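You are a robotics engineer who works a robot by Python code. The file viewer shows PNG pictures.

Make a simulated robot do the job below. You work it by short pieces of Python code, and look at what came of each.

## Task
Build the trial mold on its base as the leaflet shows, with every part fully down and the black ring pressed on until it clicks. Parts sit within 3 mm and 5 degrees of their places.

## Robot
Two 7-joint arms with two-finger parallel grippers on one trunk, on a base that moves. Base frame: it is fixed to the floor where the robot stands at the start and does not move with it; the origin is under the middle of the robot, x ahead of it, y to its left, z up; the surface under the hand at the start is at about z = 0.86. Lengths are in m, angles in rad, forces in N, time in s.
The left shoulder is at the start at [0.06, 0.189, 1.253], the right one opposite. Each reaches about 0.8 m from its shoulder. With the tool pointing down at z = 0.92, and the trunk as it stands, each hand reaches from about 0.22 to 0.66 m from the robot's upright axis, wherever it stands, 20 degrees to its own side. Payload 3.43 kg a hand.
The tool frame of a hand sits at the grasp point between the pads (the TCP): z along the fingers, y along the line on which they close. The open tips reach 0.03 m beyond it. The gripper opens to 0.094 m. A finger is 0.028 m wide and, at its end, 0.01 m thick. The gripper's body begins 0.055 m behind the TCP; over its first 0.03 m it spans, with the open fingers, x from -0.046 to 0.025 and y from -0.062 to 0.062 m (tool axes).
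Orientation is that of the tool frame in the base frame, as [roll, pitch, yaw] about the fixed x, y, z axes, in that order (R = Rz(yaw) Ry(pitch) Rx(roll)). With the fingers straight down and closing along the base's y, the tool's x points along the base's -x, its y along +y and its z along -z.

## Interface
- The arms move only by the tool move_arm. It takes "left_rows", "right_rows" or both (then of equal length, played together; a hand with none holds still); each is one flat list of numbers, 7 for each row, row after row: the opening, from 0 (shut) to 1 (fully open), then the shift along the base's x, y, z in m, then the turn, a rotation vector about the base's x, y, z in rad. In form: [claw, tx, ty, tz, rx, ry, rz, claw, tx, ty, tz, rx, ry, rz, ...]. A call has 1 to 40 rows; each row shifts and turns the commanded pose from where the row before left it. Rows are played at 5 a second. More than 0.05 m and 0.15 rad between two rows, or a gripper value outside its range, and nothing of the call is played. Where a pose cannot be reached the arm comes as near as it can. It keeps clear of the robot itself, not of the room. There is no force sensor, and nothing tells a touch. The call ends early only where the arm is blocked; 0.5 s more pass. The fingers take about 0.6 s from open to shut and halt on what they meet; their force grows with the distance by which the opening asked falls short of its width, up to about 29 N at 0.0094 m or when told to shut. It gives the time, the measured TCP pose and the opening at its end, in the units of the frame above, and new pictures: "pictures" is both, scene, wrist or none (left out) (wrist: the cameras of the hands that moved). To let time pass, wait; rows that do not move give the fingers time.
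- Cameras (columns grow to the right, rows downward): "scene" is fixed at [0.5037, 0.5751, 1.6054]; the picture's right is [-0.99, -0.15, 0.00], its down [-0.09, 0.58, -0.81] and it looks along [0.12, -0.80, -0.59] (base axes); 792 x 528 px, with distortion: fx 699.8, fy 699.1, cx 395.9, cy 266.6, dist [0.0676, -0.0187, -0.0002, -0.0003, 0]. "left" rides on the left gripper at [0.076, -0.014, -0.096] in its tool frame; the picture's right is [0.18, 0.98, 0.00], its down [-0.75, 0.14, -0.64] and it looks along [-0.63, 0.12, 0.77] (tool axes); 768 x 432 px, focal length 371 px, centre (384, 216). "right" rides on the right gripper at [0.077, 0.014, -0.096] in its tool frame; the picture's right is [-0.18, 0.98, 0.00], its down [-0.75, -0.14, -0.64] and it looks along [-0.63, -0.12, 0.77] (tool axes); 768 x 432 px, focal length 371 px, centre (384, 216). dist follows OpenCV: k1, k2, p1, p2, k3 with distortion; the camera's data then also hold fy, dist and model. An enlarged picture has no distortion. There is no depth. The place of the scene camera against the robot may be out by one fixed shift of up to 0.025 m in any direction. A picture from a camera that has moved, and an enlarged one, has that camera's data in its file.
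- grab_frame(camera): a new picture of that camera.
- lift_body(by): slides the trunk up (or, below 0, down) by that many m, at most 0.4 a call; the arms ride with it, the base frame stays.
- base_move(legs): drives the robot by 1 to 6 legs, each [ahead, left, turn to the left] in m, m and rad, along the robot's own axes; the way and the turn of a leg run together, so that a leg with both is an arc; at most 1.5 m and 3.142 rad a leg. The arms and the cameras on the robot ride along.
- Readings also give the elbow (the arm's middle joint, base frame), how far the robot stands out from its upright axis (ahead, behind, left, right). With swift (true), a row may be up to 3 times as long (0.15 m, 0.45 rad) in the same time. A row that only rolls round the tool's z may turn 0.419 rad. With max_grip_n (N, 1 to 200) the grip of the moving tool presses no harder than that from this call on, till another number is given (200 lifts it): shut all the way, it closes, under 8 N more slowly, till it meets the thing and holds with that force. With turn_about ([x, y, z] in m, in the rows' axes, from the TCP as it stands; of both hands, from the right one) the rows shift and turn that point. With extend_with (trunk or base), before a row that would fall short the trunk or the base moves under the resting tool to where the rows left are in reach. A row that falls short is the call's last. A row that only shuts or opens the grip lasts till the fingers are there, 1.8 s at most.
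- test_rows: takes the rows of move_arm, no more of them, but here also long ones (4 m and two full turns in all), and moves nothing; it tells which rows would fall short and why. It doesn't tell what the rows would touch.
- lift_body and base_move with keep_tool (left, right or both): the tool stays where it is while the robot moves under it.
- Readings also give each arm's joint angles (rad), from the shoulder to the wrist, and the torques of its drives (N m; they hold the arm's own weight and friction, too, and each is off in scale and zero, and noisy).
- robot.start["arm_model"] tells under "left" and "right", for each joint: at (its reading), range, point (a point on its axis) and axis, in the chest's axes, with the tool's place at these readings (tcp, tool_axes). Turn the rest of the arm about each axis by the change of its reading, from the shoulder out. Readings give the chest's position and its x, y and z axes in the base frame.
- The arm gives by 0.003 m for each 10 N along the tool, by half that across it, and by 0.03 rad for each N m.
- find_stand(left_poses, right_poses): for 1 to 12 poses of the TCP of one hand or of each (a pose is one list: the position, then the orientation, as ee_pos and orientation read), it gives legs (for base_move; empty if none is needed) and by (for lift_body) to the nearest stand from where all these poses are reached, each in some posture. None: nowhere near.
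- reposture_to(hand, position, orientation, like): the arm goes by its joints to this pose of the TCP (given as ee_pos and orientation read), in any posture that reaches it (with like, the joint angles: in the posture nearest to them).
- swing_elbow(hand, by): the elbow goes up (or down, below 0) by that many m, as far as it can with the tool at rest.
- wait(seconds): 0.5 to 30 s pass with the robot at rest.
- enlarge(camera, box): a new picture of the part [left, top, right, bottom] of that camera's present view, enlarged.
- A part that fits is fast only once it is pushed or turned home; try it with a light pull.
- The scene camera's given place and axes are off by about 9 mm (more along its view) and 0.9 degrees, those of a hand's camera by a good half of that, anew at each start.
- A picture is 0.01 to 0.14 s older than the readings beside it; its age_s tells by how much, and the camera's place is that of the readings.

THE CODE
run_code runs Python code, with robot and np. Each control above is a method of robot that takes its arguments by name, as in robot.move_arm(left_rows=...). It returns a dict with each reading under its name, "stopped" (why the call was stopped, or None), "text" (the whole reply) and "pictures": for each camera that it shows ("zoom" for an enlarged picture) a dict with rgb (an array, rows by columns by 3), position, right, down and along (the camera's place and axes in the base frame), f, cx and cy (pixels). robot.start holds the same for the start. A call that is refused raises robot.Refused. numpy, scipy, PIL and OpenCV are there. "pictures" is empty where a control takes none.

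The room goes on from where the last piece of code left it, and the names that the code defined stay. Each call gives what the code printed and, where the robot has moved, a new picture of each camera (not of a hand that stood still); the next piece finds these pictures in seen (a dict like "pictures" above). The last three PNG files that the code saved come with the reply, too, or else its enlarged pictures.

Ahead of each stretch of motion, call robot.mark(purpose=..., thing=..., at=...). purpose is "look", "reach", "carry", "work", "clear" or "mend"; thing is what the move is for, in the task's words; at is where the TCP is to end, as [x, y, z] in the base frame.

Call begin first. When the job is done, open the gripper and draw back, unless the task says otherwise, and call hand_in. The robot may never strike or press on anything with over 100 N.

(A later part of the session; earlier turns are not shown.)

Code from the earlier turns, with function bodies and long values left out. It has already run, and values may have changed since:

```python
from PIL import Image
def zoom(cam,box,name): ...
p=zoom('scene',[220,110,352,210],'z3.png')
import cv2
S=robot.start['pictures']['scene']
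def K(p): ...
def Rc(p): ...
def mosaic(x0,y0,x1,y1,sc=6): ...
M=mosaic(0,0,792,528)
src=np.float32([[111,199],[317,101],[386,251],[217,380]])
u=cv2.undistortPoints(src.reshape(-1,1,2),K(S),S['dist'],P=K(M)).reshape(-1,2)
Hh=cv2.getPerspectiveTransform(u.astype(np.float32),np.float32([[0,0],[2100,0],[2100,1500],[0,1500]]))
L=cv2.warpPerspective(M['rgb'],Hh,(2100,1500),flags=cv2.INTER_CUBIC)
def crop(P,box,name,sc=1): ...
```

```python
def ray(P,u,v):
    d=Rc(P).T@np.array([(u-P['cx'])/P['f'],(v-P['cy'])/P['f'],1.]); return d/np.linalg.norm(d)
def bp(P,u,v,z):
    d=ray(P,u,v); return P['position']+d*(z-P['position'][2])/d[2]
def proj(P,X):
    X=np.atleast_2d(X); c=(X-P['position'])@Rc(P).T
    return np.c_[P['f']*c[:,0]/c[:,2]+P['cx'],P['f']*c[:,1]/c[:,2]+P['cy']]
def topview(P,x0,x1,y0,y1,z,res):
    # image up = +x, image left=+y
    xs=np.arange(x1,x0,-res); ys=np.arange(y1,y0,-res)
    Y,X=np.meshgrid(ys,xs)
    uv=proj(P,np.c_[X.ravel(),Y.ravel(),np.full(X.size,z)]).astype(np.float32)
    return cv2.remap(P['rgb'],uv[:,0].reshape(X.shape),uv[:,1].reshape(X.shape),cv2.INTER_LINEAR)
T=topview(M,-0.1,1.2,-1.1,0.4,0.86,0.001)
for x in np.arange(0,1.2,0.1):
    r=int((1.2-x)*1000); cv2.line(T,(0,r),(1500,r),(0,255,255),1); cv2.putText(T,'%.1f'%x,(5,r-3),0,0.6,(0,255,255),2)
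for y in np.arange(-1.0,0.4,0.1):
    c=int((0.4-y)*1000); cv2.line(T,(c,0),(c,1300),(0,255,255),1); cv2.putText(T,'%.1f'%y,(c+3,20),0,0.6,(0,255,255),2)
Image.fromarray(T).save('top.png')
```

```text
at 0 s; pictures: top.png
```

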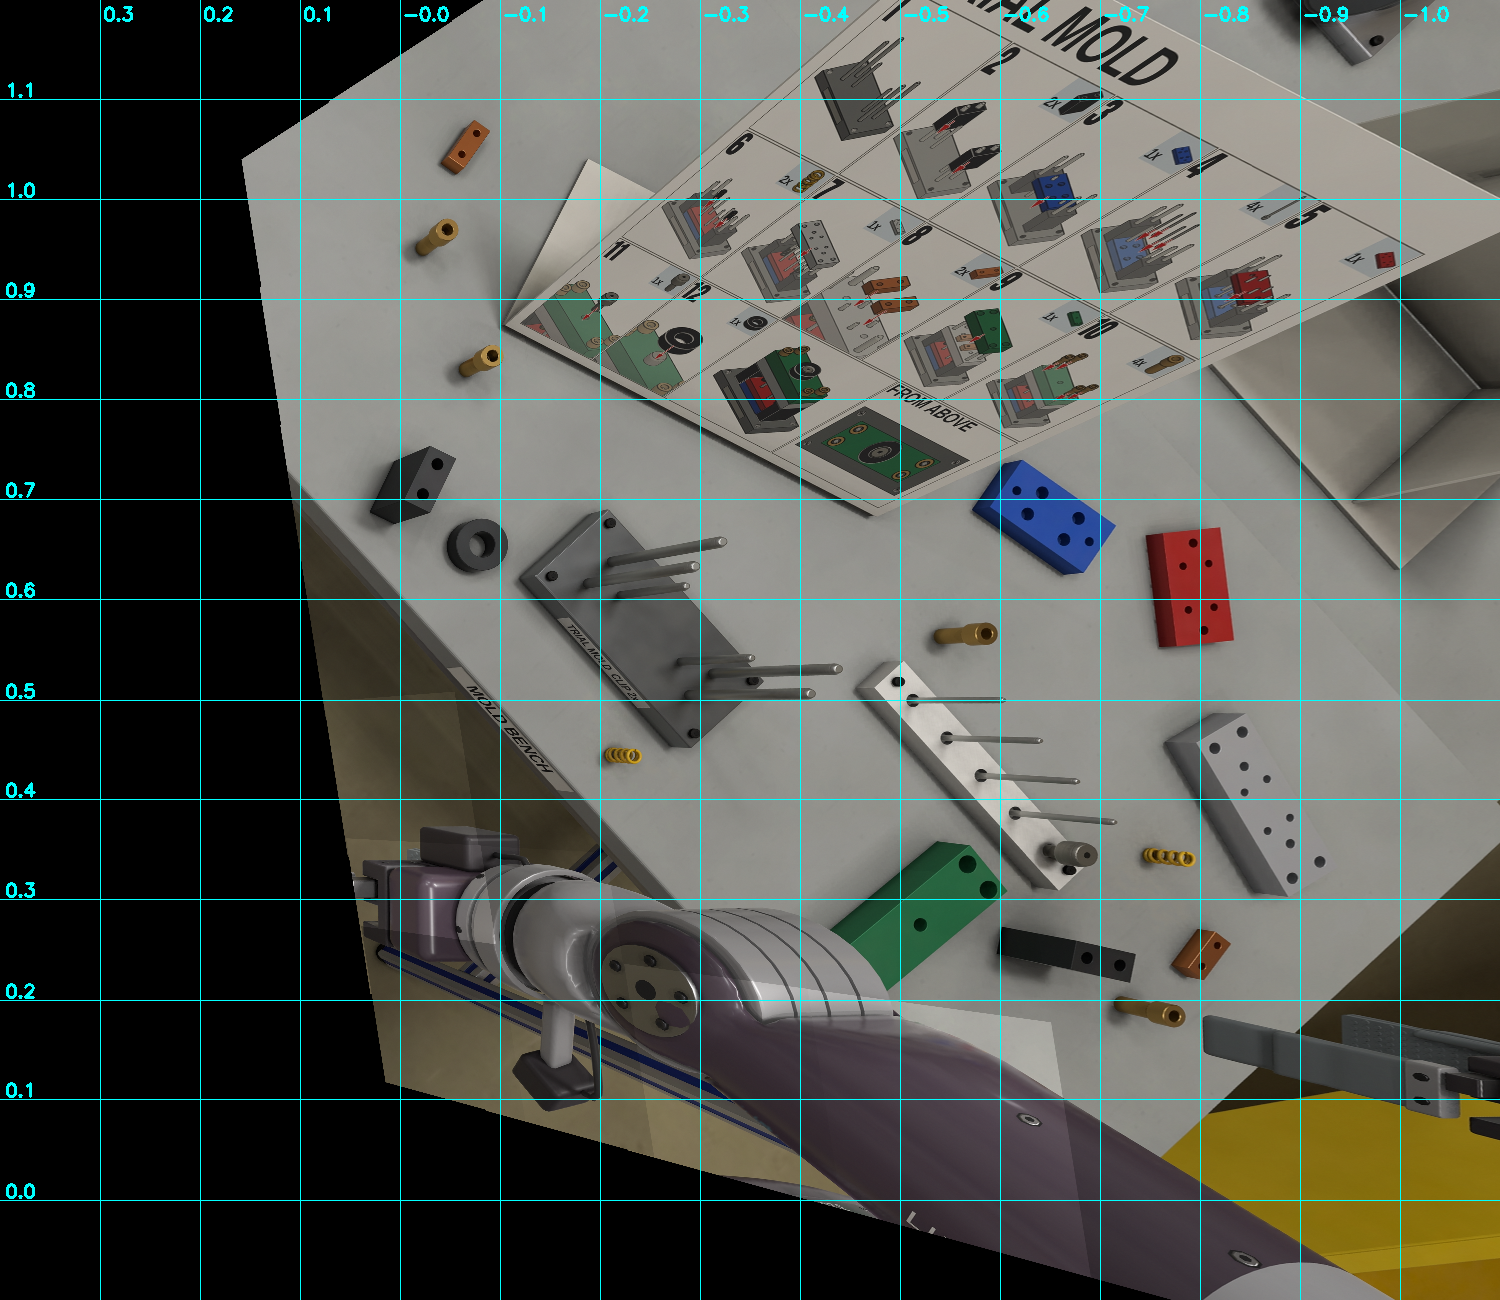

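```python
from scipy.spatial.transform import Rotation as Rot
def Rdown(yaw):
    # tool x (camera side) points along heading yaw+pi; yaw=0 is start orientation
    return Rot.from_euler('z',yaw).as_matrix()@np.diag([-1.,1,-1])
def eul(R): return Rot.from_matrix(R).as_euler('xyz').tolist()
def pose(p,yaw): return list(map(float,p))+eul(Rdown(yaw))
rough=dict(mold=(0.565,-0.225),red=(0.61,-0.78),blue=(0.68,-0.635),gray=(0.39,-0.835),orR=(0.245,-0.79),buR=(0.195,-0.72),blkR=(0.25,-0.63),orL=(1.05,-0.06),buL1=(0.95,-0.025),blkL=(0.70,0),spr1=(0.445,-0.21))
for k,h in [('red','right'),('blue','right'),('gray','right'),('orL','left'),('mold','left')]:
    try:
        r=robot.find_stand(**{h+'_poses':[pose(list(rough[k])+[0.895],-0.8)]})
        print(k,r['text'])
    except Exception as e: print(k,e)
try:
    r=robot.find_stand(right_poses=[pose(list(rough[k])+[0.895],-0.8) for k in ['red','blue','gray','orR','buR','blkR']]+[pose([0.565,-0.225,1.0],-0.8)])
    print(r['text'])
except Exception as e: print(e)
Image.fromarray(cv2.resize(robot.start['pictures']['left']['rgb'],None,fx=2,fy=2)).save('a.png')
crop(M,[3000,1800,4752,3168],'b.png',0.6)
```

```text
red legs: [[0.225, -0.3, 0.0], [0.0, 0.0, -0.262]]
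by: -0.1
blue legs: [[0.3, -0.15, 0.0]]
by: 0.0
gray legs: [[0.075, -0.3, 0.0]]
by: 0.0
orL legs: [[0.525, 0.0, 0.0], [0.0, 0.0, -0.524]]
by: 0.0
mold legs: [[0.15, -0.15, 0.0]]
by: 0.0
legs: [[0.225, -0.225, 0.0]]
by: -0.1
at 0 s; pictures: scene, a.png, b.png
```

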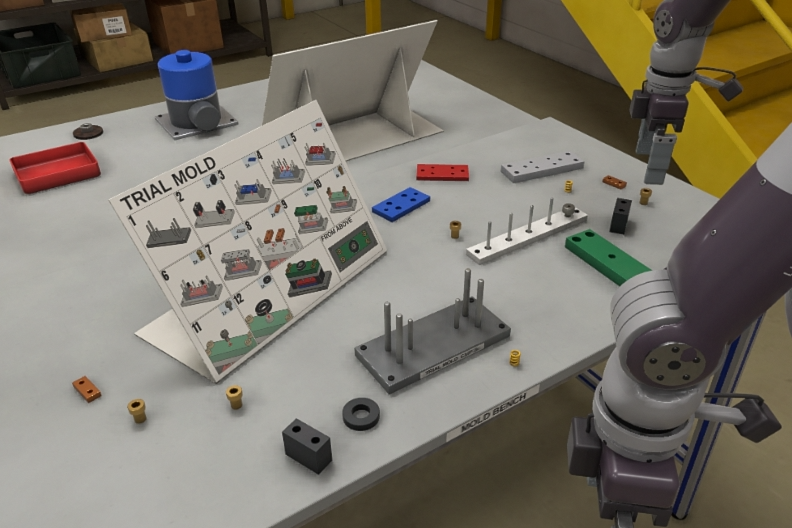

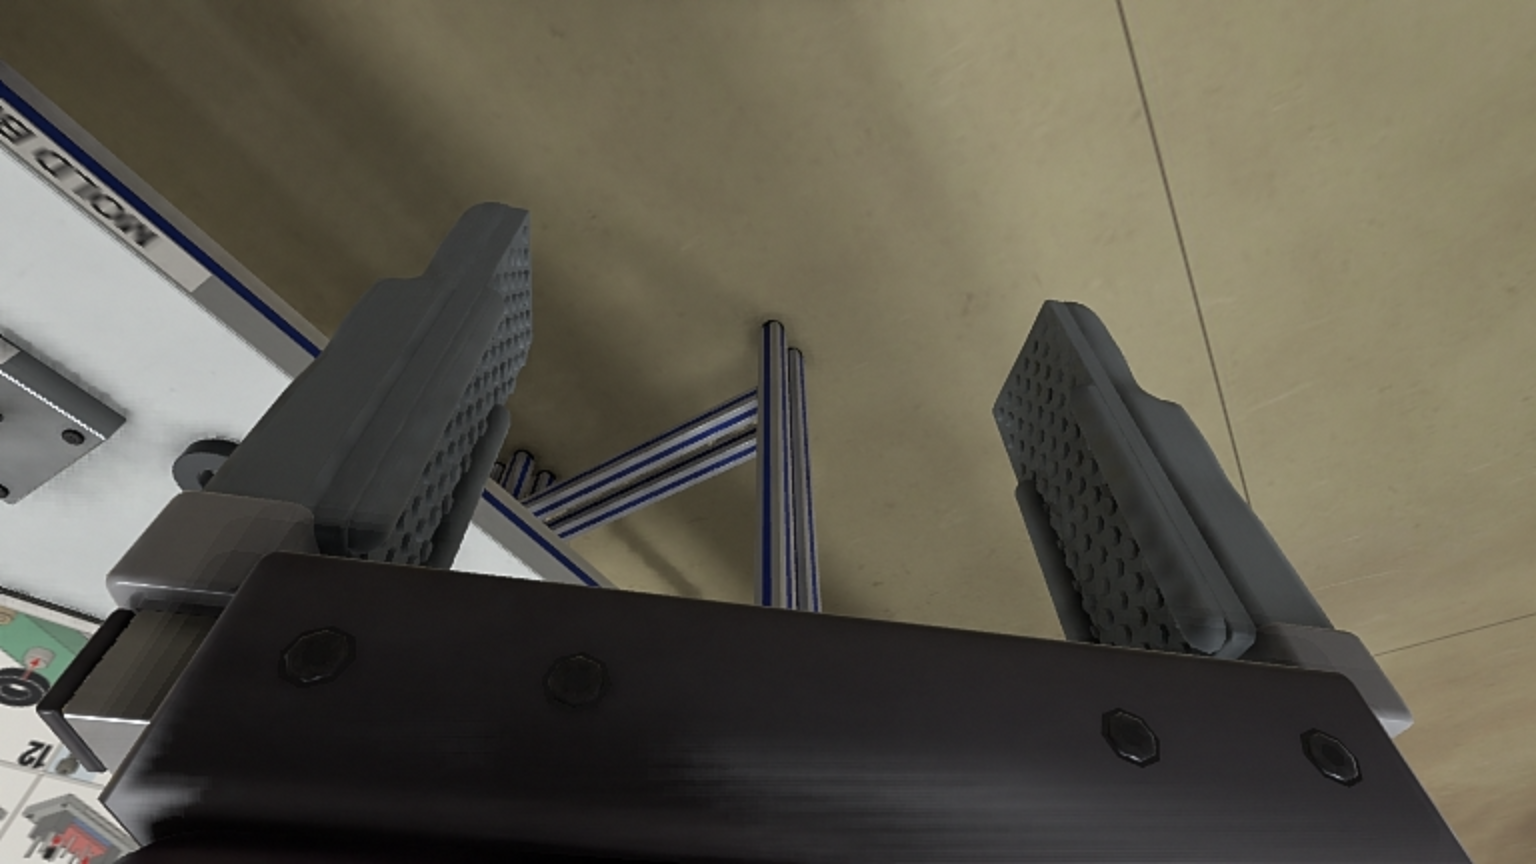

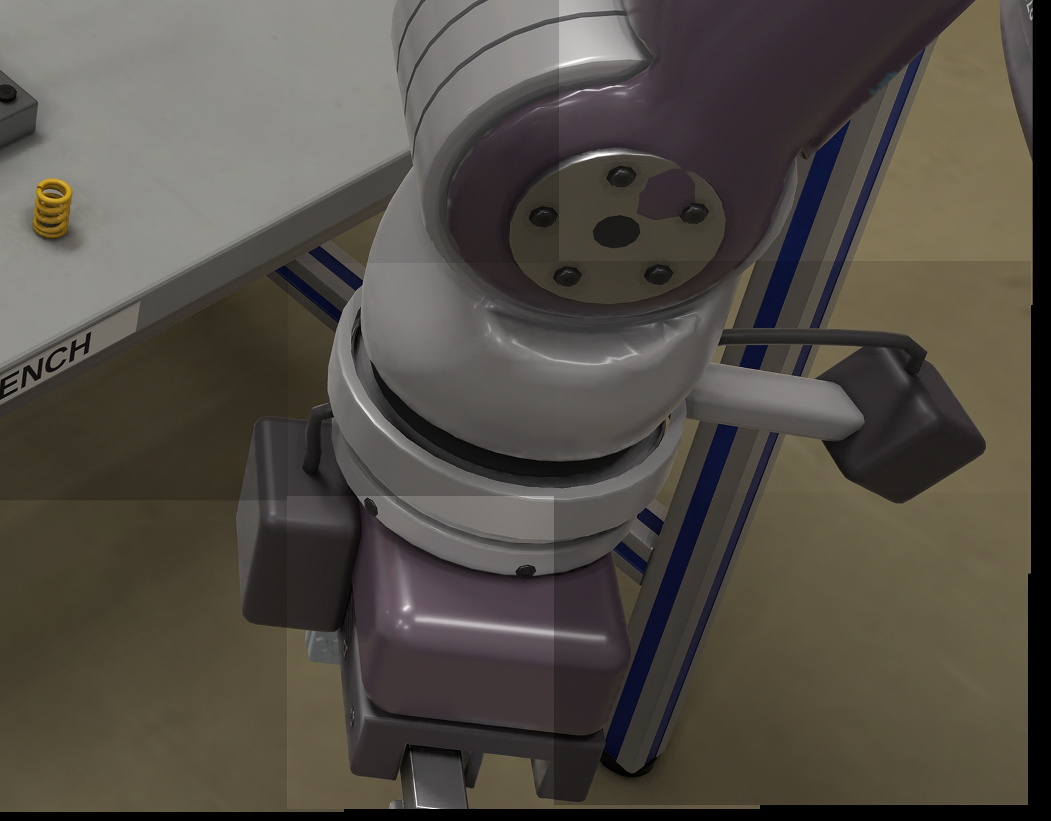

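```python
for p in [(0.8,-0.8),(0.9,-0.9),(0.7,-0.9)]:
    try:
        r=robot.find_stand(right_poses=[pose(list(p)+[0.895],-0.8)]); print(p,r['text'])
    except Exception as e: print(p,e)
Lc=robot.start['pictures']['left']; Rcam=robot.start['pictures']['right']
E=np.array([0.74,0.67]);E/=np.linalg.norm(E);N=np.array([E[1],-E[0]])
def en(p): return np.array([p[0]*E[0]+p[1]*E[1],p[0]*N[0]+p[1]*N[1]])
for nm,P,uv in [('legL',Lc,(386,162)),('legL2',Lc,(398,176)),('legR',S,(680,517))]:
    q=bp(P,*uv,0.0); print(nm,q,en(q))
for uv in [(1600+1795,1500+703),(1600+480,1500+1398)]:
    q=bp(M,*uv,0.86); print('edge',q,en(q))
crop(M,[4200,1400,4752,2600],'a.png',0.8)
```

```text
(0.8, -0.8) legs: None
by: None
(0.9, -0.9) legs: None
by: None
(0.7, -0.9) legs: None
by: None
legL [1.00269186 0.32001343 0.        ] [0.95807908 0.43575686]
legL2 [1.05513407 0.37647198 0.        ] [1.03484801 0.42910215]
legR [-6.06382965e-02 -6.09447255e-01  2.22044605e-16] [-0.45399719  0.41108334]
edge [ 0.36812601 -0.21438441  0.86      ] [0.12900164 0.40600002]
edge [0.65041808 0.03940404 0.86      ] [0.50860092 0.40733459]
at 0 s; pictures: scene, a.png
```

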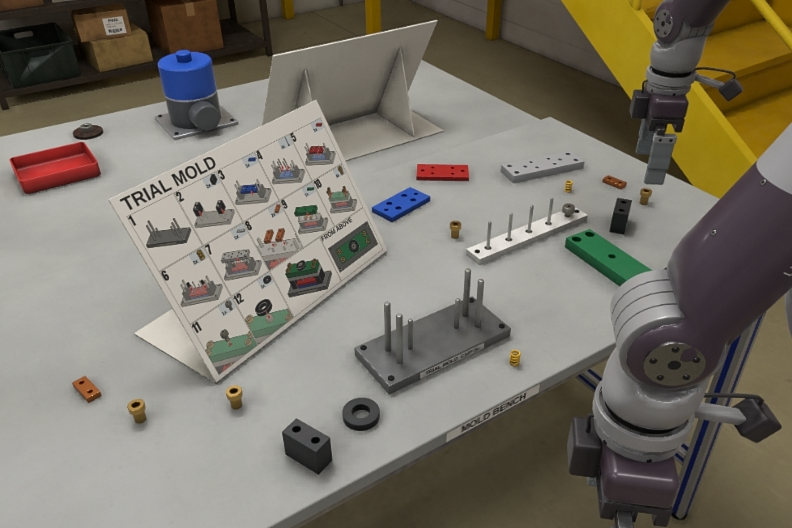

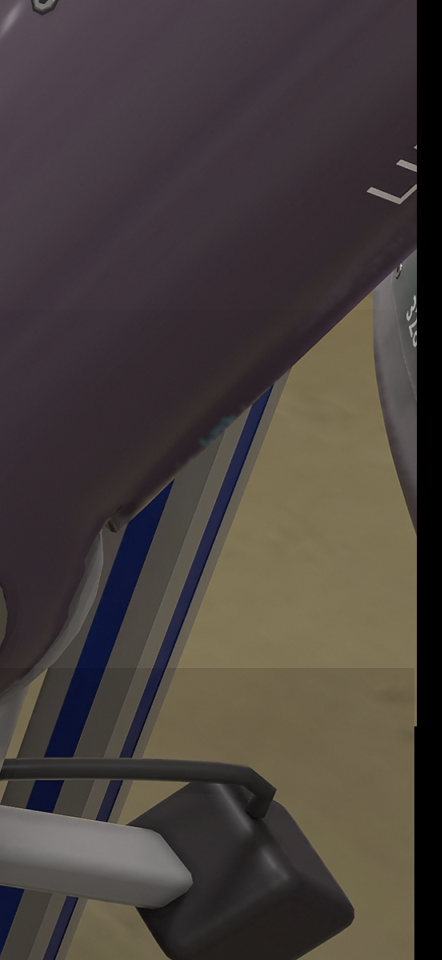

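```python
lib = r'''
import numpy as np, cv2
from PIL import Image
from scipy.optimize import least_squares
from scipy.spatial.transform import Rotation as Rot
from scipy.ndimage import map_coordinates, gaussian_filter1d
def T_(p=(0,0,0),rv=(0,0,0)):
    T=np.eye(4); T[:3,:3]=Rot.from_rotvec(rv).as_matrix(); T[:3,3]=p; return T
def Tz(x,y,z,yaw): return T_((x,y,z),(0,0,yaw))
def inv(T):
    U=np.eye(4); U[:3,:3]=T[:3,:3].T; U[:3,3]=-T[:3,:3].T@T[:3,3]; return U
def ap(T,X): return np.asarray(X,float)@T[:3,:3].T+T[:3,3]
def v6(T): return np.r_[T[:3,3],Rot.from_matrix(T[:3,:3]).as_rotvec()]
def T6(v): return T_(v[:3],v[3:6])
def camT(P):
    T=np.eye(4); R=np.array([P['right'],P['down'],P['along']]).T
    U,_,Vt=np.linalg.svd(R); T[:3,:3]=U@Vt; T[:3,3]=P['position']; return T
def pix(P,C):
    return np.c_[P['f']*C[:,0]/C[:,2]+P['cx'],P['f']*C[:,1]/C[:,2]+P['cy']]
# primitives in object frame: ('c',x,y,z,r,mode) ('s',p0,p1) ('y',x,y,r,z0,z1)
def sample(prims,eye,n=1.0):
    X=[];D=[];I=[]
    for i,p in enumerate(prims):
        if p[0]=='c':
            _,x,y,z,r,mode=p
            a0=np.arctan2(eye[1]-y,eye[0]-x)
            if mode=='all': a=a0+np.linspace(0,2*np.pi,int(32*n),endpoint=False)
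            elif mode=='near': a=a0+np.linspace(-1.3,1.3,int(16*n))
            else: a=a0+np.pi+np.linspace(-1.3,1.3,int(16*n))
            X.append(np.c_[x+r*np.cos(a),y+r*np.sin(a),np.full(len(a),z)]); D.append(np.c_[-np.sin(a),np.cos(a),0*a])
        elif p[0]=='s':
            a=np.array(p[1],float);b=np.array(p[2],float); k=int((p[3] if len(p)>3 else 20)*n)
            t=np.linspace(0.08,0.92,k)[:,None]
            X.append(a+t*(b-a)); D.append(np.tile((b-a)/np.linalg.norm(b-a),(k,1)))
        elif p[0]=='y':
            _,x,y,r,z0,z1=p
            d=np.hypot(eye[0]-x,eye[1]-y); a0=np.arctan2(eye[1]-y,eye[0]-x); da=np.arccos(min(r/d,0.99))
            k=int(12*n); z=np.linspace(z0,z1,k); XX=[]
            for s in(-1,1): XX.append(np.c_[np.full(k,x+r*np.cos(a0+s*da)),np.full(k,y+r*np.sin(a0+s*da)),z])
            X.append(np.vstack(XX)); D.append(np.tile([0,0,1.],(2*k,1)))
        I.append(np.full(len(X[-1]),i))
    return np.vstack(X),np.vstack(D),np.concatenate(I)
def rect(lx,ly,z,cx=0,cy=0,k=20):
    c=[(cx-lx/2,cy-ly/2,z),(cx+lx/2,cy-ly/2,z),(cx+lx/2,cy+ly/2,z),(cx-lx/2,cy+ly/2,z)]
    return [('s',c[i],c[(i+1)%4],k) for i in range(4)]
def vert(lx,ly,z0,z1,cx=0,cy=0,k=8):
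    return [('s',(cx+a*lx/2,cy+b*ly/2,z0),(cx+a*lx/2,cy+b*ly/2,z1),k) for a in(-1,1) for b in(-1,1)]
# solids: ('b',lo,hi) ('y',x,y,r,z0,z1) in their own frame
def hidden(Xc,solids,eps=4e-4):
    # Xc camera-frame points; solids: list of (T_cam_obj, solid)
    hid=np.zeros(len(Xc),bool)
    for T,s in solids:
        Ti=inv(T); o=Ti[:3,3]; d=ap(Ti,Xc)-o
        d=np.where(np.abs(d)<1e-12,1e-12,d)
        if s[0]=='b':
            lo=np.array(s[1])+eps;hi=np.array(s[2])-eps
            t0=(lo-o)/d;t1=(hi-o)/d
            a=np.minimum(t0,t1).max(1);b=np.maximum(t0,t1).min(1)
        else:
            _,x,y,r,z0,z1=s; r=r-eps
            ox,oy=o[0]-x,o[1]-y
            A=d[:,0]**2+d[:,1]**2;B=ox*d[:,0]+oy*d[:,1];C=ox*ox+oy*oy-r*r
            q=B*B-A*C; ok=q>0; q=np.sqrt(np.maximum(q,0))
            t0=(z0+eps-o[2])/d[:,2];t1=(z1-eps-o[2])/d[:,2]
            a=np.maximum((-B-q)/A,np.minimum(t0,t1));b=np.minimum((-B+q)/A,np.maximum(t0,t1)); b=np.where(ok,b,-1)
        hid|=(a<b)&(a<1)&(b>0)
    return hid
def prep(P):
    if '_g' not in P: P['_g']=cv2.GaussianBlur(np.sqrt(P['rgb'].astype(np.float32)+4)*16,(0,0),0.8)
    return P['_g']
def search(P,uv,nn,tt,w,thr=1.2):
    g=prep(P); H,W=g.shape[:2]
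    s=np.arange(-w-2,w+2.01,0.5)
    prof=0
    for o in(-2,-1,0,1,2):
        q=uv[:,None,:]+s[None,:,None]*nn[:,None,:]+o*tt[:,None,:]
        prof=prof+cv2.remap(g,q[...,0].astype(np.float32),q[...,1].astype(np.float32),cv2.INTER_LINEAR,borderMode=cv2.BORDER_REPLICATE)/5
    gr=np.linalg.norm(gaussian_filter1d(prof,1.5,axis=1,order=1),axis=2)*2/np.sqrt(3)
    sc=gr*np.exp(-0.5*(s/(0.8*w))**2)
    pk=np.zeros_like(gr,bool); pk[:,1:-1]=(gr[:,1:-1]>=gr[:,:-2])&(gr[:,1:-1]>gr[:,2:]); pk[:,:3]=False; pk[:,-3:]=False
    sc=np.where(pk,sc,0); j=np.clip(sc.argmax(1),1,len(s)-2); r=np.arange(len(uv))
    a,b,c=gr[r,j-1],gr[r,j],gr[r,j+1]
    off=s[j]+0.5*np.clip(0.5*(a-c)/np.minimum(a-2*b+c,-1e-6),-1,1)
    ok=(sc[r,j]>0)&(b>thr)&(uv[:,0]>4)&(uv[:,0]<W-5)&(uv[:,1]>4)&(uv[:,1]<H-5)
    return off,ok,b
def fit(model,x0,ws=(12,6,3,2),prior=None,thr=1.2,n=1.0,fs=0.7):
    """model(x)-> list of (P, T_cam_obj, prims, solids)"""
    x=np.array(x0,float)
    def pts(x):
        out=[]
        for P,T,pr,so in model(x):
            X,D,I=sample(pr,inv(T)[:3,3],n); out.append((P,ap(T,X),D@T[:3,:3].T,so,I))
        return out
    for w in ws:
        obs=[]
        for P,C,D,so,I in pts(x):
            uv=pix(P,C); tt=pix(P,C+1e-4*D)-uv; tt/=np.linalg.norm(tt,axis=1)[:,None]+1e-12; nn=np.c_[-tt[:,1],tt[:,0]]
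            off,ok,b=search(P,uv,nn,tt,w,thr); vis=~hidden(C,so)&(C[:,2]>0.01); ok&=vis
            obs.append((uv+off[:,None]*nn,nn,ok,vis))
        def res(x):
            r=[((pix(P,C)-q)*nn).sum(1)[ok] for (P,C,D,so,I),(q,nn,ok,vis) in zip(pts(x),obs)]
            if prior is not None: r.append(prior(x))
            return np.concatenate(r)
        def res2(x):
            r=res(x); k=sum(o[2].sum() for o in obs); c=max(fs,w/4)
            r[:k]=np.sign(r[:k])*c*np.sqrt(np.log1p((r[:k]/c)**2)); return r
        sol=least_squares(res2,x,x_scale=1e-3,max_nfev=25); x=sol.x
    r=res(x); k=sum(o[2].sum() for o in obs)
    try: cov=np.linalg.inv(sol.jac.T@sol.jac)
    except Exception: cov=np.eye(len(x))
    info=dict(n=int(k),med=float(np.median(np.abs(r[:k]))),inl=float((np.abs(r[:k])<1.5).mean()),sd=np.sqrt(np.abs(np.diag(cov))),obs=obs,cov=cov)
    return x,info
def overlay(items,name,pad=40,maxw=1500,col=(0,255,0),box=None):
    P=items[0][0]; U=[]
    for Q,T,pr,so in items:
        if Q is not P: continue
        X,D,I=sample(pr,inv(T)[:3,3],1.5); C=ap(T,X); U.append(pix(P,C)[~hidden(C,so)&(C[:,2]>0.01)])
    U=np.vstack(U); H,W=P['rgb'].shape[:2]
    x0,y0=np.clip(U.min(0)-pad,0,[W-20,H-20]).astype(int); x1,y1=np.clip(U.max(0)+pad,20,[W,H]).astype(int)
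    if box is not None: x0,y0,x1,y1=box
    sc=min(maxw/(x1-x0),maxw*0.7/(y1-y0),3)
    im=cv2.resize(P['rgb'][y0:y1,x0:x1],None,fx=sc,fy=sc,interpolation=cv2.INTER_CUBIC if sc>1 else cv2.INTER_AREA)
    im=(255*(im/255.)**0.75).astype(np.uint8)
    for u in U:
        q=((u-[x0,y0]+0.5)*sc-0.5)
        if np.all(np.abs(q)<1e4): cv2.circle(im,(int(q[0]*16),int(q[1]*16)),18,col,-1,cv2.LINE_AA,4)
    if name: Image.fromarray(im).save(name)
    return im
'''
open('lib.py','w').write(lib); exec(lib)
np.set_printoptions(precision=4,suppress=True,linewidth=160)
# initial point-based estimate of base geometry with free camera tilt
o=np.array([1600,1500])
TS0=camT(M)
def basepts(g):
    L,W,H,gx,gy,gh,rx,rh=g
    return [((L/2,-W/2,H),(527,588)),((-L/2,-W/2,H),(1232,277)),((-L/2,W/2,H),(1465,470)),((L/2,W/2,H),(735,816)),
    ((L/2,W/2,0),(737,865)),((-L/2,W/2,0),(1460,519)),((L/2,-W/2,0),(528,637)),
    ((gx,-gy,gh),(722,320)),((gx,gy,gh),(795,390)),((-gx,-gy,gh),(1207,120)),((-gx,gy,gh),(1285,182)),
    ((gx,-gy,H),(728,597)),((gx,gy,H),(797,671)),((-gx,-gy,H),(1191,390)),((-gx,gy,H),(1265,455)),
    ((rx,0,rh),(862,419)),((-rx,0,rh),(1146,296)),((rx,0,H),(862,589)),((-rx,0,H),(1138,463))]
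def res(x):
    T=T_((x[0],x[1],0.86),(x[2],x[3],0))@Tz(0,0,0,x[4]); bb=basepts(x[5:])
    return (pix(M,ap(inv(TS0)@T,[b[0] for b in bb]))-np.array([b[1] for b in bb])-o).ravel()
s=least_squares(res,[0.565,-0.225,0,0,0.73,.23,.1,.016,.07,.016,.11,.045,.07]); print(s.x,np.abs(s.fun).max())
```

```text
[ 0.57   -0.2299  0.0155  0.0146  0.7346  0.2268  0.0979  0.0173  0.0735  0.016   0.1067  0.0437  0.0731] 2.77915773546556
at 0 s; pictures: none, as the robot has not moved
```

```python
def base_model(g):
    L,W,H,gx,gy,gh,rx,rh,gr,rr,sx,sy,sr,sh=g
    pr=[('s',(-L/2,-W/2,H),(L/2,-W/2,H),40),('s',(-L/2,-W/2,H),(-L/2,W/2,H),20),('s',(L/2,-W/2,H),(L/2,W/2,H),20),('s',(-L/2,W/2,H),(L/2,W/2,H),40)]
    so=[('b',(-L/2,-W/2,0),(L/2,W/2,H))]
    for a in(-1,1):
        for b in(-1,1):
            pr+=[('y',a*gx,b*gy,gr,H+0.004,gh-0.006),('c',a*gx,b*gy,H,gr,'near'),('c',a*gx,b*gy,gh,gr*0.55,'all')]
            so+=[('y',a*gx,b*gy,gr,H,gh-0.002)]
            pr+=[('c',a*sx,b*sy,H,sr,'near'),('c',a*sx,b*sy,H+sh,sr,'far')]
        pr+=[('y',a*rx,0,rr,H+0.004,rh-0.006),('c',a*rx,0,H,rr,'near'),('c',a*rx,0,rh,rr*0.55,'all')]
        so+=[('y',a*rx,0,rr,H,rh-0.002)]
    return pr,so
x=s.x
Tc_m0=inv(TS0)@T_((x[0],x[1],0.86),(x[2],x[3],0))@Tz(0,0,0,x[4])
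def model(v):
    T=Tc_m0@T6(v[:6]); g=np.r_[x[5],v[6],x[7],v[7:]]
    pr,so=base_model(g); return [(M,T,pr,[(T,q) for q in so])]
v,info=fit(model,np.r_[np.zeros(6),x[6],x[8:13],0.005,0.004,0.104,0.04,0.0045,0.002],ws=(8,5,3,2))
print(v,info['n'],info['med'],info['inl']); print(info['sd'])
overlay(model(v),'a.png');
```

```text
[-0.0036 -0.005  -0.0047 -0.0097  0.0058 -0.0043  0.0992  0.0738  0.016   0.1085  0.0438  0.0747  0.005   0.0039  0.1037  0.039   0.0042  0.0035] 649 0.2981129587910749 0.8736517719568567
[0.0003 0.0004 0.0005 0.0009 0.0007 0.0006 0.0002 0.     0.     0.0001 0.     0.0001 0.     0.     0.0001 0.0001 0.0001 0.0001]
at 0 s; pictures: a.png
```

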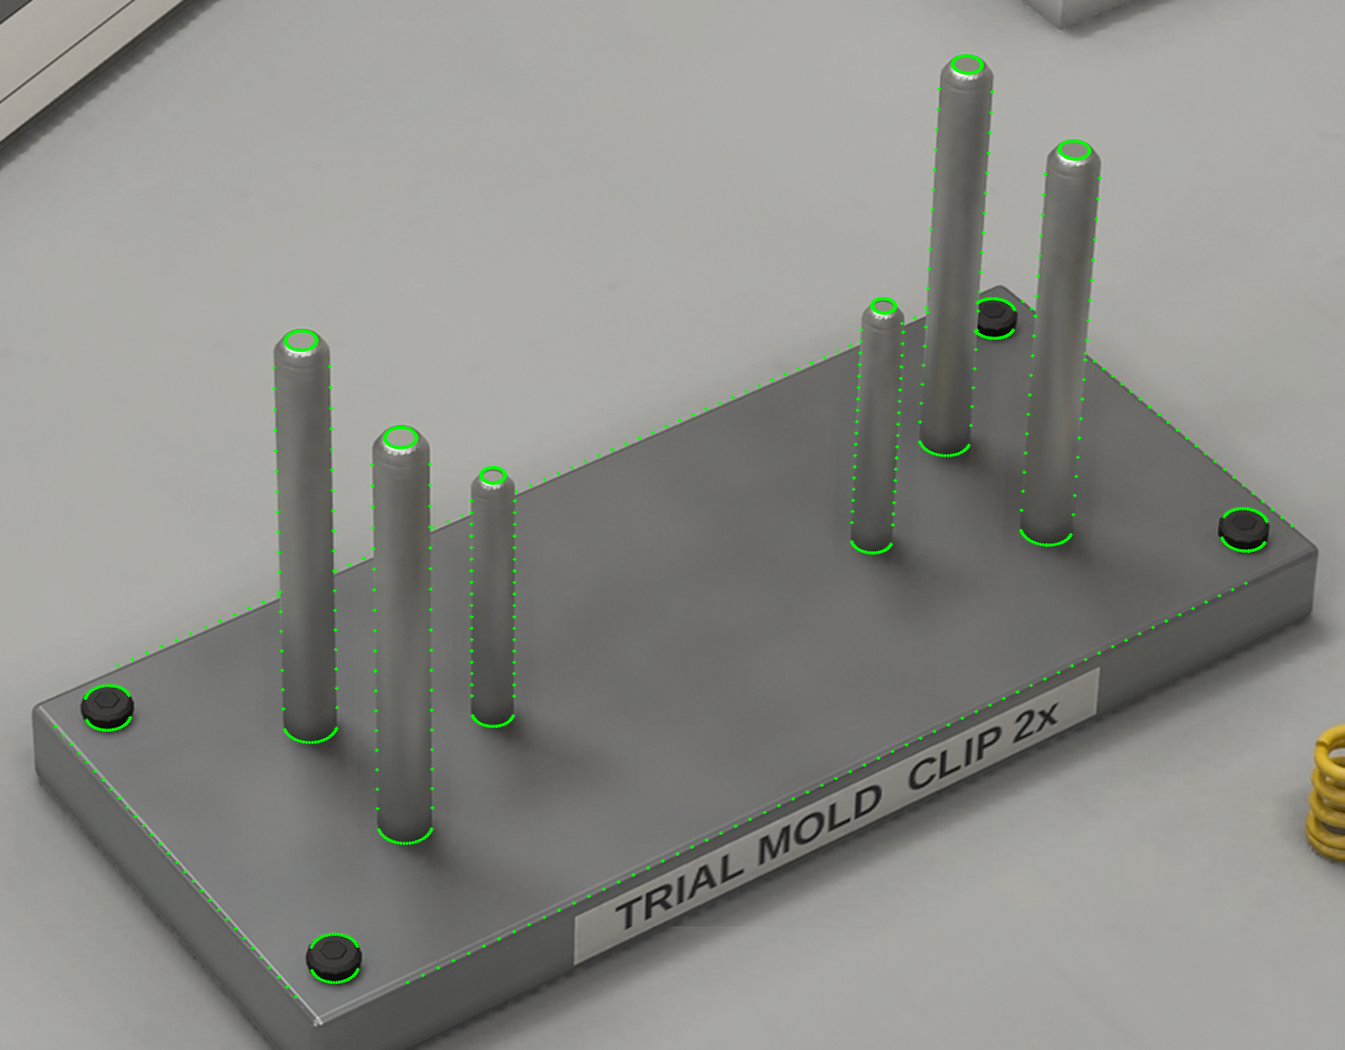

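```python
import time
def wmosaic(cam,sc=3,box=(0,0,768,320)):
    x0,y0,x1,y1=box; W,H=int((x1-x0)*sc),int((y1-y0)*sc); w,h=768/sc,432/sc
    out=np.zeros((H,W,3),np.uint8); first=None
    nx=int(np.ceil((x1-x0-w)/(w-6)))+1; ny=int(np.ceil((y1-y0-h)/(h-6)))+1
    for ya in np.linspace(y0,max(y0,y1-h),ny):
        for xa in np.linspace(x0,max(x0,x1-w),nx):
            p=robot.enlarge(camera=cam,box=[float(xa),float(ya),float(xa+w),float(ya+h)])['pictures']['zoom']
            if first is None:
                first=p; f=371.3*sc; cx=(384-x0)*sc; cy=(216-y0)*sc; Km=np.array([[f,0,cx],[0,f,cy],[0,0,1]])
            Hm=Km@np.linalg.inv(K(p))
            wv=cv2.warpPerspective(p['rgb'],Hm,(W,H),flags=cv2.INTER_CUBIC,borderMode=cv2.BORDER_REPLICATE)
            m=cv2.warpPerspective(np.ones(p['rgb'].shape[:2],np.uint8),Hm,(W,H),flags=cv2.INTER_NEAREST)>0
            ov=m&(out.sum(2)>0)
            if ov.sum()>100:
                g=np.median((out[ov].astype(float)+1)/(wv[ov].astype(float)+1),axis=0); wv=np.clip(wv*g,0,255).astype(np.uint8)
            out[m]=wv[m]
    return dict(rgb=out,position=first['position'],right=first['right'],down=first['down'],along=first['along'],f=f,cx=cx,cy=cy,cam=cam)
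t=time.time(); R0=wmosaic('right',3); print(time.time()-t)
p=robot.enlarge(camera='right',box=[128,72,384,216])['pictures']['zoom']; print(p['f'],p['cx'],p['cy'],p['rgb'].shape)
Image.fromarray(R0['rgb']).save('a.png')
```

```text
18.567234754562378
1113.9 768.0 432.0 (432, 768, 3)
at 0 s; pictures: none, as the robot has not moved
```

View /workdir/runs/start0/a.png

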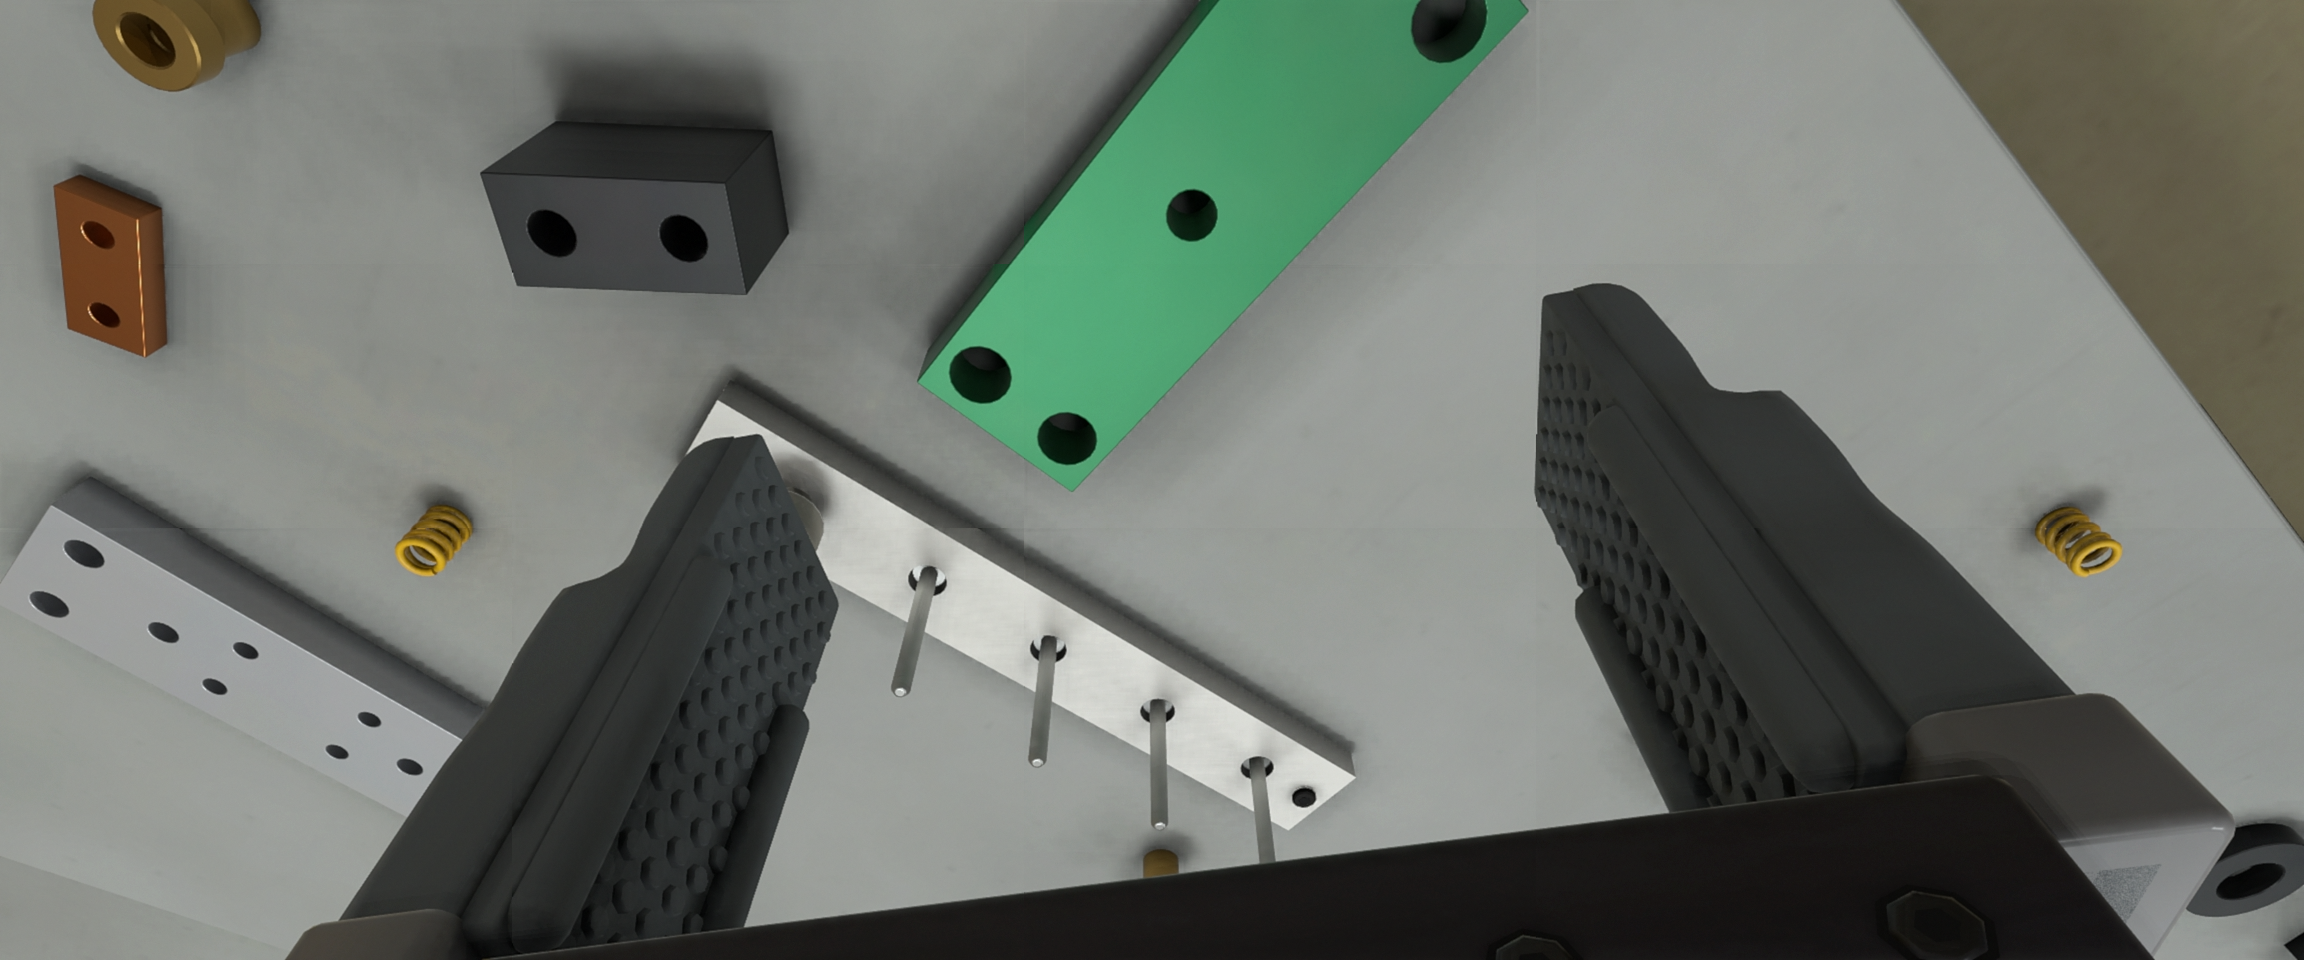

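```python
R0['cx']-=0.5;R0['cy']-=0.5
G=dict(H=0.0173,gx=0.0738,gy=0.016,gh=0.1085,rx=0.0438,rh=0.0747,gr=0.005,rr=0.004,sx=0.1037,sy=0.039,sr=0.0042,sh=0.0035,
 eL=0.11,eW=0.06,bH=0.012,rH=0.01,ex=0.022,ey=0.013,pk=0.006,erh=0.0048,eh=0.0038,
 pL=0.175,pW=0.06,gyH=0.018,gH=0.022,gho=0.006,gnh=0.0085,gch=0.0065,
 kW=0.028,kL=0.06,kH=0.05,oL=0.05,oW=0.022,oH=0.009,
 uH=0.034,uR=0.011,uh=0.011,ur=0.0078,ui=0.0056,iR=0.026,ii=0.0125,iH=0.012,
 qL=0.26,qW=0.04,qH=0.014,qs=0.05,qh=0.0065,pr=0.003,pH=0.072,spR=0.0075,spH=0.022)
A_=np.array([2150,800]);B_=np.array([1600,1500]);C_=np.array([350,2100])
def ptsobs(g):
    g=type('g',(),g)
    def box(L,W,H): return lambda a,b,t:(a*L/2,b*W/2,H*t)
    o={}
    f=box(g.eL,g.eW,g.rH)
    o['red']=[(f(1,-1,1),A_+(353,184)),(f(-1,-1,1),A_+(657,189)),(f(-1,1,1),A_+(662,264)),(f(1,1,1),A_+(349,259)),(f(1,1,0),A_+(349,282)),(f(-1,1,0),A_+(661,287)),((g.rx,0,g.rH),A_+(385,221)),((-g.rx,0,g.rH),A_+(624,225)),((g.ex,-g.ey,g.rH),A_+(445,205)),((-g.ex,-g.ey,g.rH),A_+(564,207)),((g.ex,g.ey,g.rH),A_+(445,239)),((-g.ex,g.ey,g.rH),A_+(565,241))]
    f=box(g.eL,g.eW,g.bH)
    o['blue']=[(f(1,-1,1),A_+(80,443)),(f(-1,-1,1),A_+(310,321)),(f(-1,1,1),A_+(432,377)),(f(1,1,1),A_+(202,505)),(f(1,1,0),A_+(202,534)),(f(-1,1,0),A_+(431,406)),(f(1,-1,0),A_+(80,471)),((g.rx,0,g.bH),A_+(166,458)),((-g.rx,0,g.bH),A_+(344,362)),((g.ex,-g.ey,g.bH),A_+(185,420)),((-g.ex,-g.ey,g.bH),A_+(274,372)),((g.ex,g.ey,g.bH),A_+(240,447)),((-g.ex,g.ey,g.bH),A_+(329,399))]
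    f=box(g.pL,g.pW,g.gyH);h=g.gyH
    o['gray']=[(f(1,-1,1),A_+(856,190)),(f(-1,1,1),A_+(1349,171)),(f(1,1,1),A_+(932,258)),(f(1,1,0),A_+(929,300)),(f(-1,1,0),A_+(1344,212)),(f(1,-1,0),A_+(853,230)),((g.gx,-g.gy,h),A_+(905,196)),((g.gx,g.gy,h),A_+(948,234)),((-g.gx,-g.gy,h),A_+(1251,126)),((-g.gx,g.gy,h),A_+(1298,162)),((g.ex,-g.ey,h),A_+(1033,175)),((g.ex,g.ey,h),A_+(1069,205)),((-g.ex,-g.ey,h),A_+(1136,154)),((-g.ex,g.ey,h),A_+(1173,184))]
    r={}
    r['gray']=[((-g.gx,g.gy,h),(84,553)),((-g.gx,-g.gy,h),(49,603)),((g.rx,0,h),(409,767)),((-g.rx,0,h),(163,632)),(f(-1,1,1),(51,506))]
    f=box(g.pL,g.pW,g.gH);h=g.gH
    o['green']=[(f(1,1,1),A_+(1243,626)),(f(1,-1,1),A_+(1384,574)),(f(1,1,0),A_+(1234,683)),((g.gx,g.gy,h),A_+(1304,635)),((g.gx,-g.gy,h),A_+(1382,605)),((0,0,h),A_+(1513,737))]
    r['green']=[(f(1,1,1),(1073,491)),(f(1,-1,1),(918,381)),(f(-1,1,1),(1528,10)),((0,0,h),(1191,215)),((g.gx,g.gy,h),(1067,438)),((g.gx,-g.gy,h),(980,374))]
    f=box(g.kL,g.kW,g.kH);h=g.kH
    o['blkR']=[(f(1,1,1),A_+(1545,389)),(f(1,-1,1),A_+(1631,403)),(f(-1,-1,1),A_+(1610,490)),(f(-1,1,1),A_+(1521,476)),(f(-1,1,0),A_+(1498,593)),(f(-1,-1,0),A_+(1586,608)),((g.gy,0,h),A_+(1582,414)),((-g.gy,0,h),A_+(1570,462))]
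    r['blkR']=[(f(1,1,1),(517,285)),(f(1,-1,1),(481,173)),(f(-1,-1,1),(725,183)),(f(-1,1,1),(746,294)),(f(-1,1,0),(789,232)),(f(-1,-1,0),(772,131)),(f(1,-1,0),(557,121))]
    o['blkL']=[(f(1,-1,1),B_+(181,1006)),(f(-1,-1,1),B_+(383,1121)),(f(-1,1,1),B_+(300,1206)),(f(1,1,1),B_+(96,1086)),(f(1,1,0),B_+(116,1221)),(f(-1,1,0),B_+(315,1341)),(f(-1,-1,0),B_+(396,1256))]
    f=box(g.oL,g.oW,g.oH);h=g.oH
    o['orR']=[(f(1,1,1),A_+(1459,274)),(f(1,-1,1),A_+(1491,254)),(f(-1,-1,1),A_+(1601,297)),(f(-1,1,1),A_+(1570,317)),(f(1,1,0),A_+(1456,294)),(f(-1,1,0),A_+(1567,338)),((g.ey,0,h),A_+(1498,271)),((-g.ey,0,h),A_+(1561,297))]
    r['orR']=[((g.ey,0,h),(104,314)),((-g.ey,0,h),(98,234)),(f(1,1,1),(68,328))]
    r['orR']=r['orR'][:2]
    o['orL']=[(f(1,1,1),C_+(110,187)),(f(1,-1,1),C_+(185,146)),(f(-1,-1,1),C_+(273,238)),(f(-1,1,1),C_+(196,281)),(f(-1,1,0),C_+(206,308)),(f(-1,-1,0),C_+(283,265)),((g.ey,0,h),C_+(165,184)),((-g.ey,0,h),C_+(215,238))]
    f=box(g.qL,g.qW,g.qH);h=g.qH
    o['rack']=[(f(1,-1,1),A_+(647,693)),(f(-1,1,1),A_+(1371,490)),(f(1,1,1),A_+(728,755)),(f(1,1,0),A_+(728,790)),(f(-1,1,0),A_+(1367,526)),(f(1,-1,0),A_+(646,728))]+[(((2-i)*g.qs,0,h),A_+u) for i,u in enumerate([(776,687),(900,636),(1021,588),(1137,541)])]+[(((2-i)*g.qs,0,g.pH),A_+u) for i,u in enumerate([(789,532),(915,483),(1039,436),(1157,390)])]
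    r['rack']=[(f(-1,1,1),(717,400)),(f(1,1,1),(1356,776)),(f(1,-1,1),(1289,829)),((-g.qs,0,h),(927,580)),((g.qs*2,0,h),(1257,767))]
    o['buR1']=[((0,0,g.uH),A_+(582,541)),((0,0,0),A_+(580,617))];o['buR2']=[((0,0,g.uH),A_+(1715,346))];r['buR2']=[((0,0,g.uH),(148,40))]
    o['buL1']=[((0,0,g.uH),C_+(482,319)),((0,0,0),C_+(509,402))];o['buL2']=[((0,0,g.uH),C_+(1057,241)),((0,0,0),C_+(1075,325))]
    o['ring']=[((0,0,g.iH),B_+(566,964)),((0,0,0),B_+(568,998))]
    o['spr1']=[((0,0,g.spH),B_+(1490,617))];r['spr1']=[((0,0,g.spH),(2096,556))]
    o['spr2']=[((0,0,g.spH),A_+(1259,294))];r['spr2']=[((0,0,g.spH),(421,555))]
    o['base']=[(b[0],B_+b[1]) for b in basepts([0.2268,0.098,g.H,g.gx,g.gy,g.gh,g.rx,g.rh])[7:]]
    return o,r
Tsm=Tc_m0@T6(v[:6]); Tbm=TS0@Tsm; Trm=inv(camT(R0))@Tbm
o,r=ptsobs(G); names=[k for k in o if k!='base']
PP={}
for k in names:
    X=np.array([a[0] for a in o[k]]); Wp=[]
    Pm=dict(M); Ti=inv(Tsm); Pm.update(position=Ti[:3,3],right=Ti[:3,0],down=Ti[:3,1],along=Ti[:3,2])
    Wp=np.array([bp(Pm,*a[1],a[0][2]) for a in o[k]]); c=Wp.mean(0)[:2];c0=X.mean(0)[:2]
    z=((Wp[:,0]-c[0])+1j*(Wp[:,1]-c[1]))@((X[:,0]-c0[0])-1j*(X[:,1]-c0[1])); a=np.angle(z) if abs(z)>1e-9 else 0
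    t=c-ap(Tz(0,0,0,a),[*c0,0])[:2]; PP[k]=np.array([t[0],t[1],a])
keys=['gh','rh','eL','eW','bH','rH','ex','ey','pL','pW','gyH','gH','kW','kL','kH','oL','oW','oH','uH','iH','qL','qW','qH','qs','pH','spH']
def unpack(x,keys):
    g=dict(G); g.update(zip(keys,x[12:12+len(keys)])); pp=dict(zip(names,x[12+len(keys):].reshape(-1,3))); pp['base']=np.zeros(3)
    return Tsm@T6(x[:6]),Trm@T6(x[6:12]),g,pp
def res(x):
    Ts,Tr,g,pp=unpack(x,keys); o,r=ptsobs(g); out=[]
    for P,T,d in((M,Ts,o),(R0,Tr,r)):
        for k in d: out.append((pix(P,ap(T@Tz(pp[k][0],pp[k][1],0,pp[k][2]),[a[0] for a in d[k]]))-np.array([a[1] for a in d[k]])).ravel())
    out.append(0.01*x[12+len(keys)+2::3]); return np.concatenate(out)
s=least_squares(res,np.r_[np.zeros(12),[G[k] for k in keys],np.concatenate([PP[k] for k in names])],loss='soft_l1',x_scale=1e-3)
Tsm,Trm,G,PP=unpack(s.x,keys); print(np.median(abs(s.fun)),abs(s.fun).max())
print({k:round(G[k]*1000,1) for k in keys}); 
for k in PP: print(k,PP[k])
print('mold via scene',v6(TS0@Tsm),'via right',v6(camT(R0)@Trm))
```

```text
0.2645119034822869 2.3918519574226593
{'gh': np.float64(107.7), 'rh': np.float64(73.7), 'eL': np.float64(113.5), 'eW': np.float64(58.0), 'bH': np.float64(11.5), 'rH': np.float64(9.6), 'ex': np.float64(21.9), 'ey': np.float64(13.0), 'pL': np.float64(174.7), 'pW': np.float64(57.5), 'gyH': np.float64(17.2), 'gH': np.float64(21.4), 'kW': np.float64(27.4), 'kL': np.float64(57.3), 'kH': np.float64(44.4), 'oL': np.float64(45.5), 'oW': np.float64(19.6), 'oH': np.float64(9.1), 'uH': np.float64(28.5), 'iH': np.float64(11.5), 'qL': np.float64(268.9), 'qW': np.float64(39.9), 'qH': np.float64(13.4), 'qs': np.float64(49.8), 'pH': np.float64(69.7), 'spH': np.float64(20.2)}
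red [-0.3413 -0.446  -0.6272]
blue [-0.1904 -0.3822  0.2248]
gray [-0.5354 -0.3381 -0.2033]
green [-0.387   0.0017 -1.6197]
blkR [-0.5007 -0.0833 -2.5214]
blkL [ 0.2619  0.0852 -1.1836]
orR [-0.6173 -0.2038 -1.3909]
orL [ 0.4736 -0.2006 -1.3475]
rack [-0.329  -0.1504  0.0027]
buR1 [-0.2153 -0.2316 -0.    ]
buR2 [-0.6068 -0.1153  0.    ]
buL1 [ 0.4259 -0.1055  0.    ]
buL2 [ 0.3053 -0.0549 -0.    ]
ring [0.1689 0.0631 0.    ]
spr1 [-0.0799  0.0988  0.    ]
spr2 [-0.5164 -0.238   0.    ]
base [0. 0. 0.]
mold via scene [ 0.5706 -0.2359  0.855   0.0096  0.0103  0.7295] via right [ 0.5547 -0.2391  0.8622 -0.0054 -0.0011  0.7238]
at 0 s; pictures: none, as the robot has not moved
```

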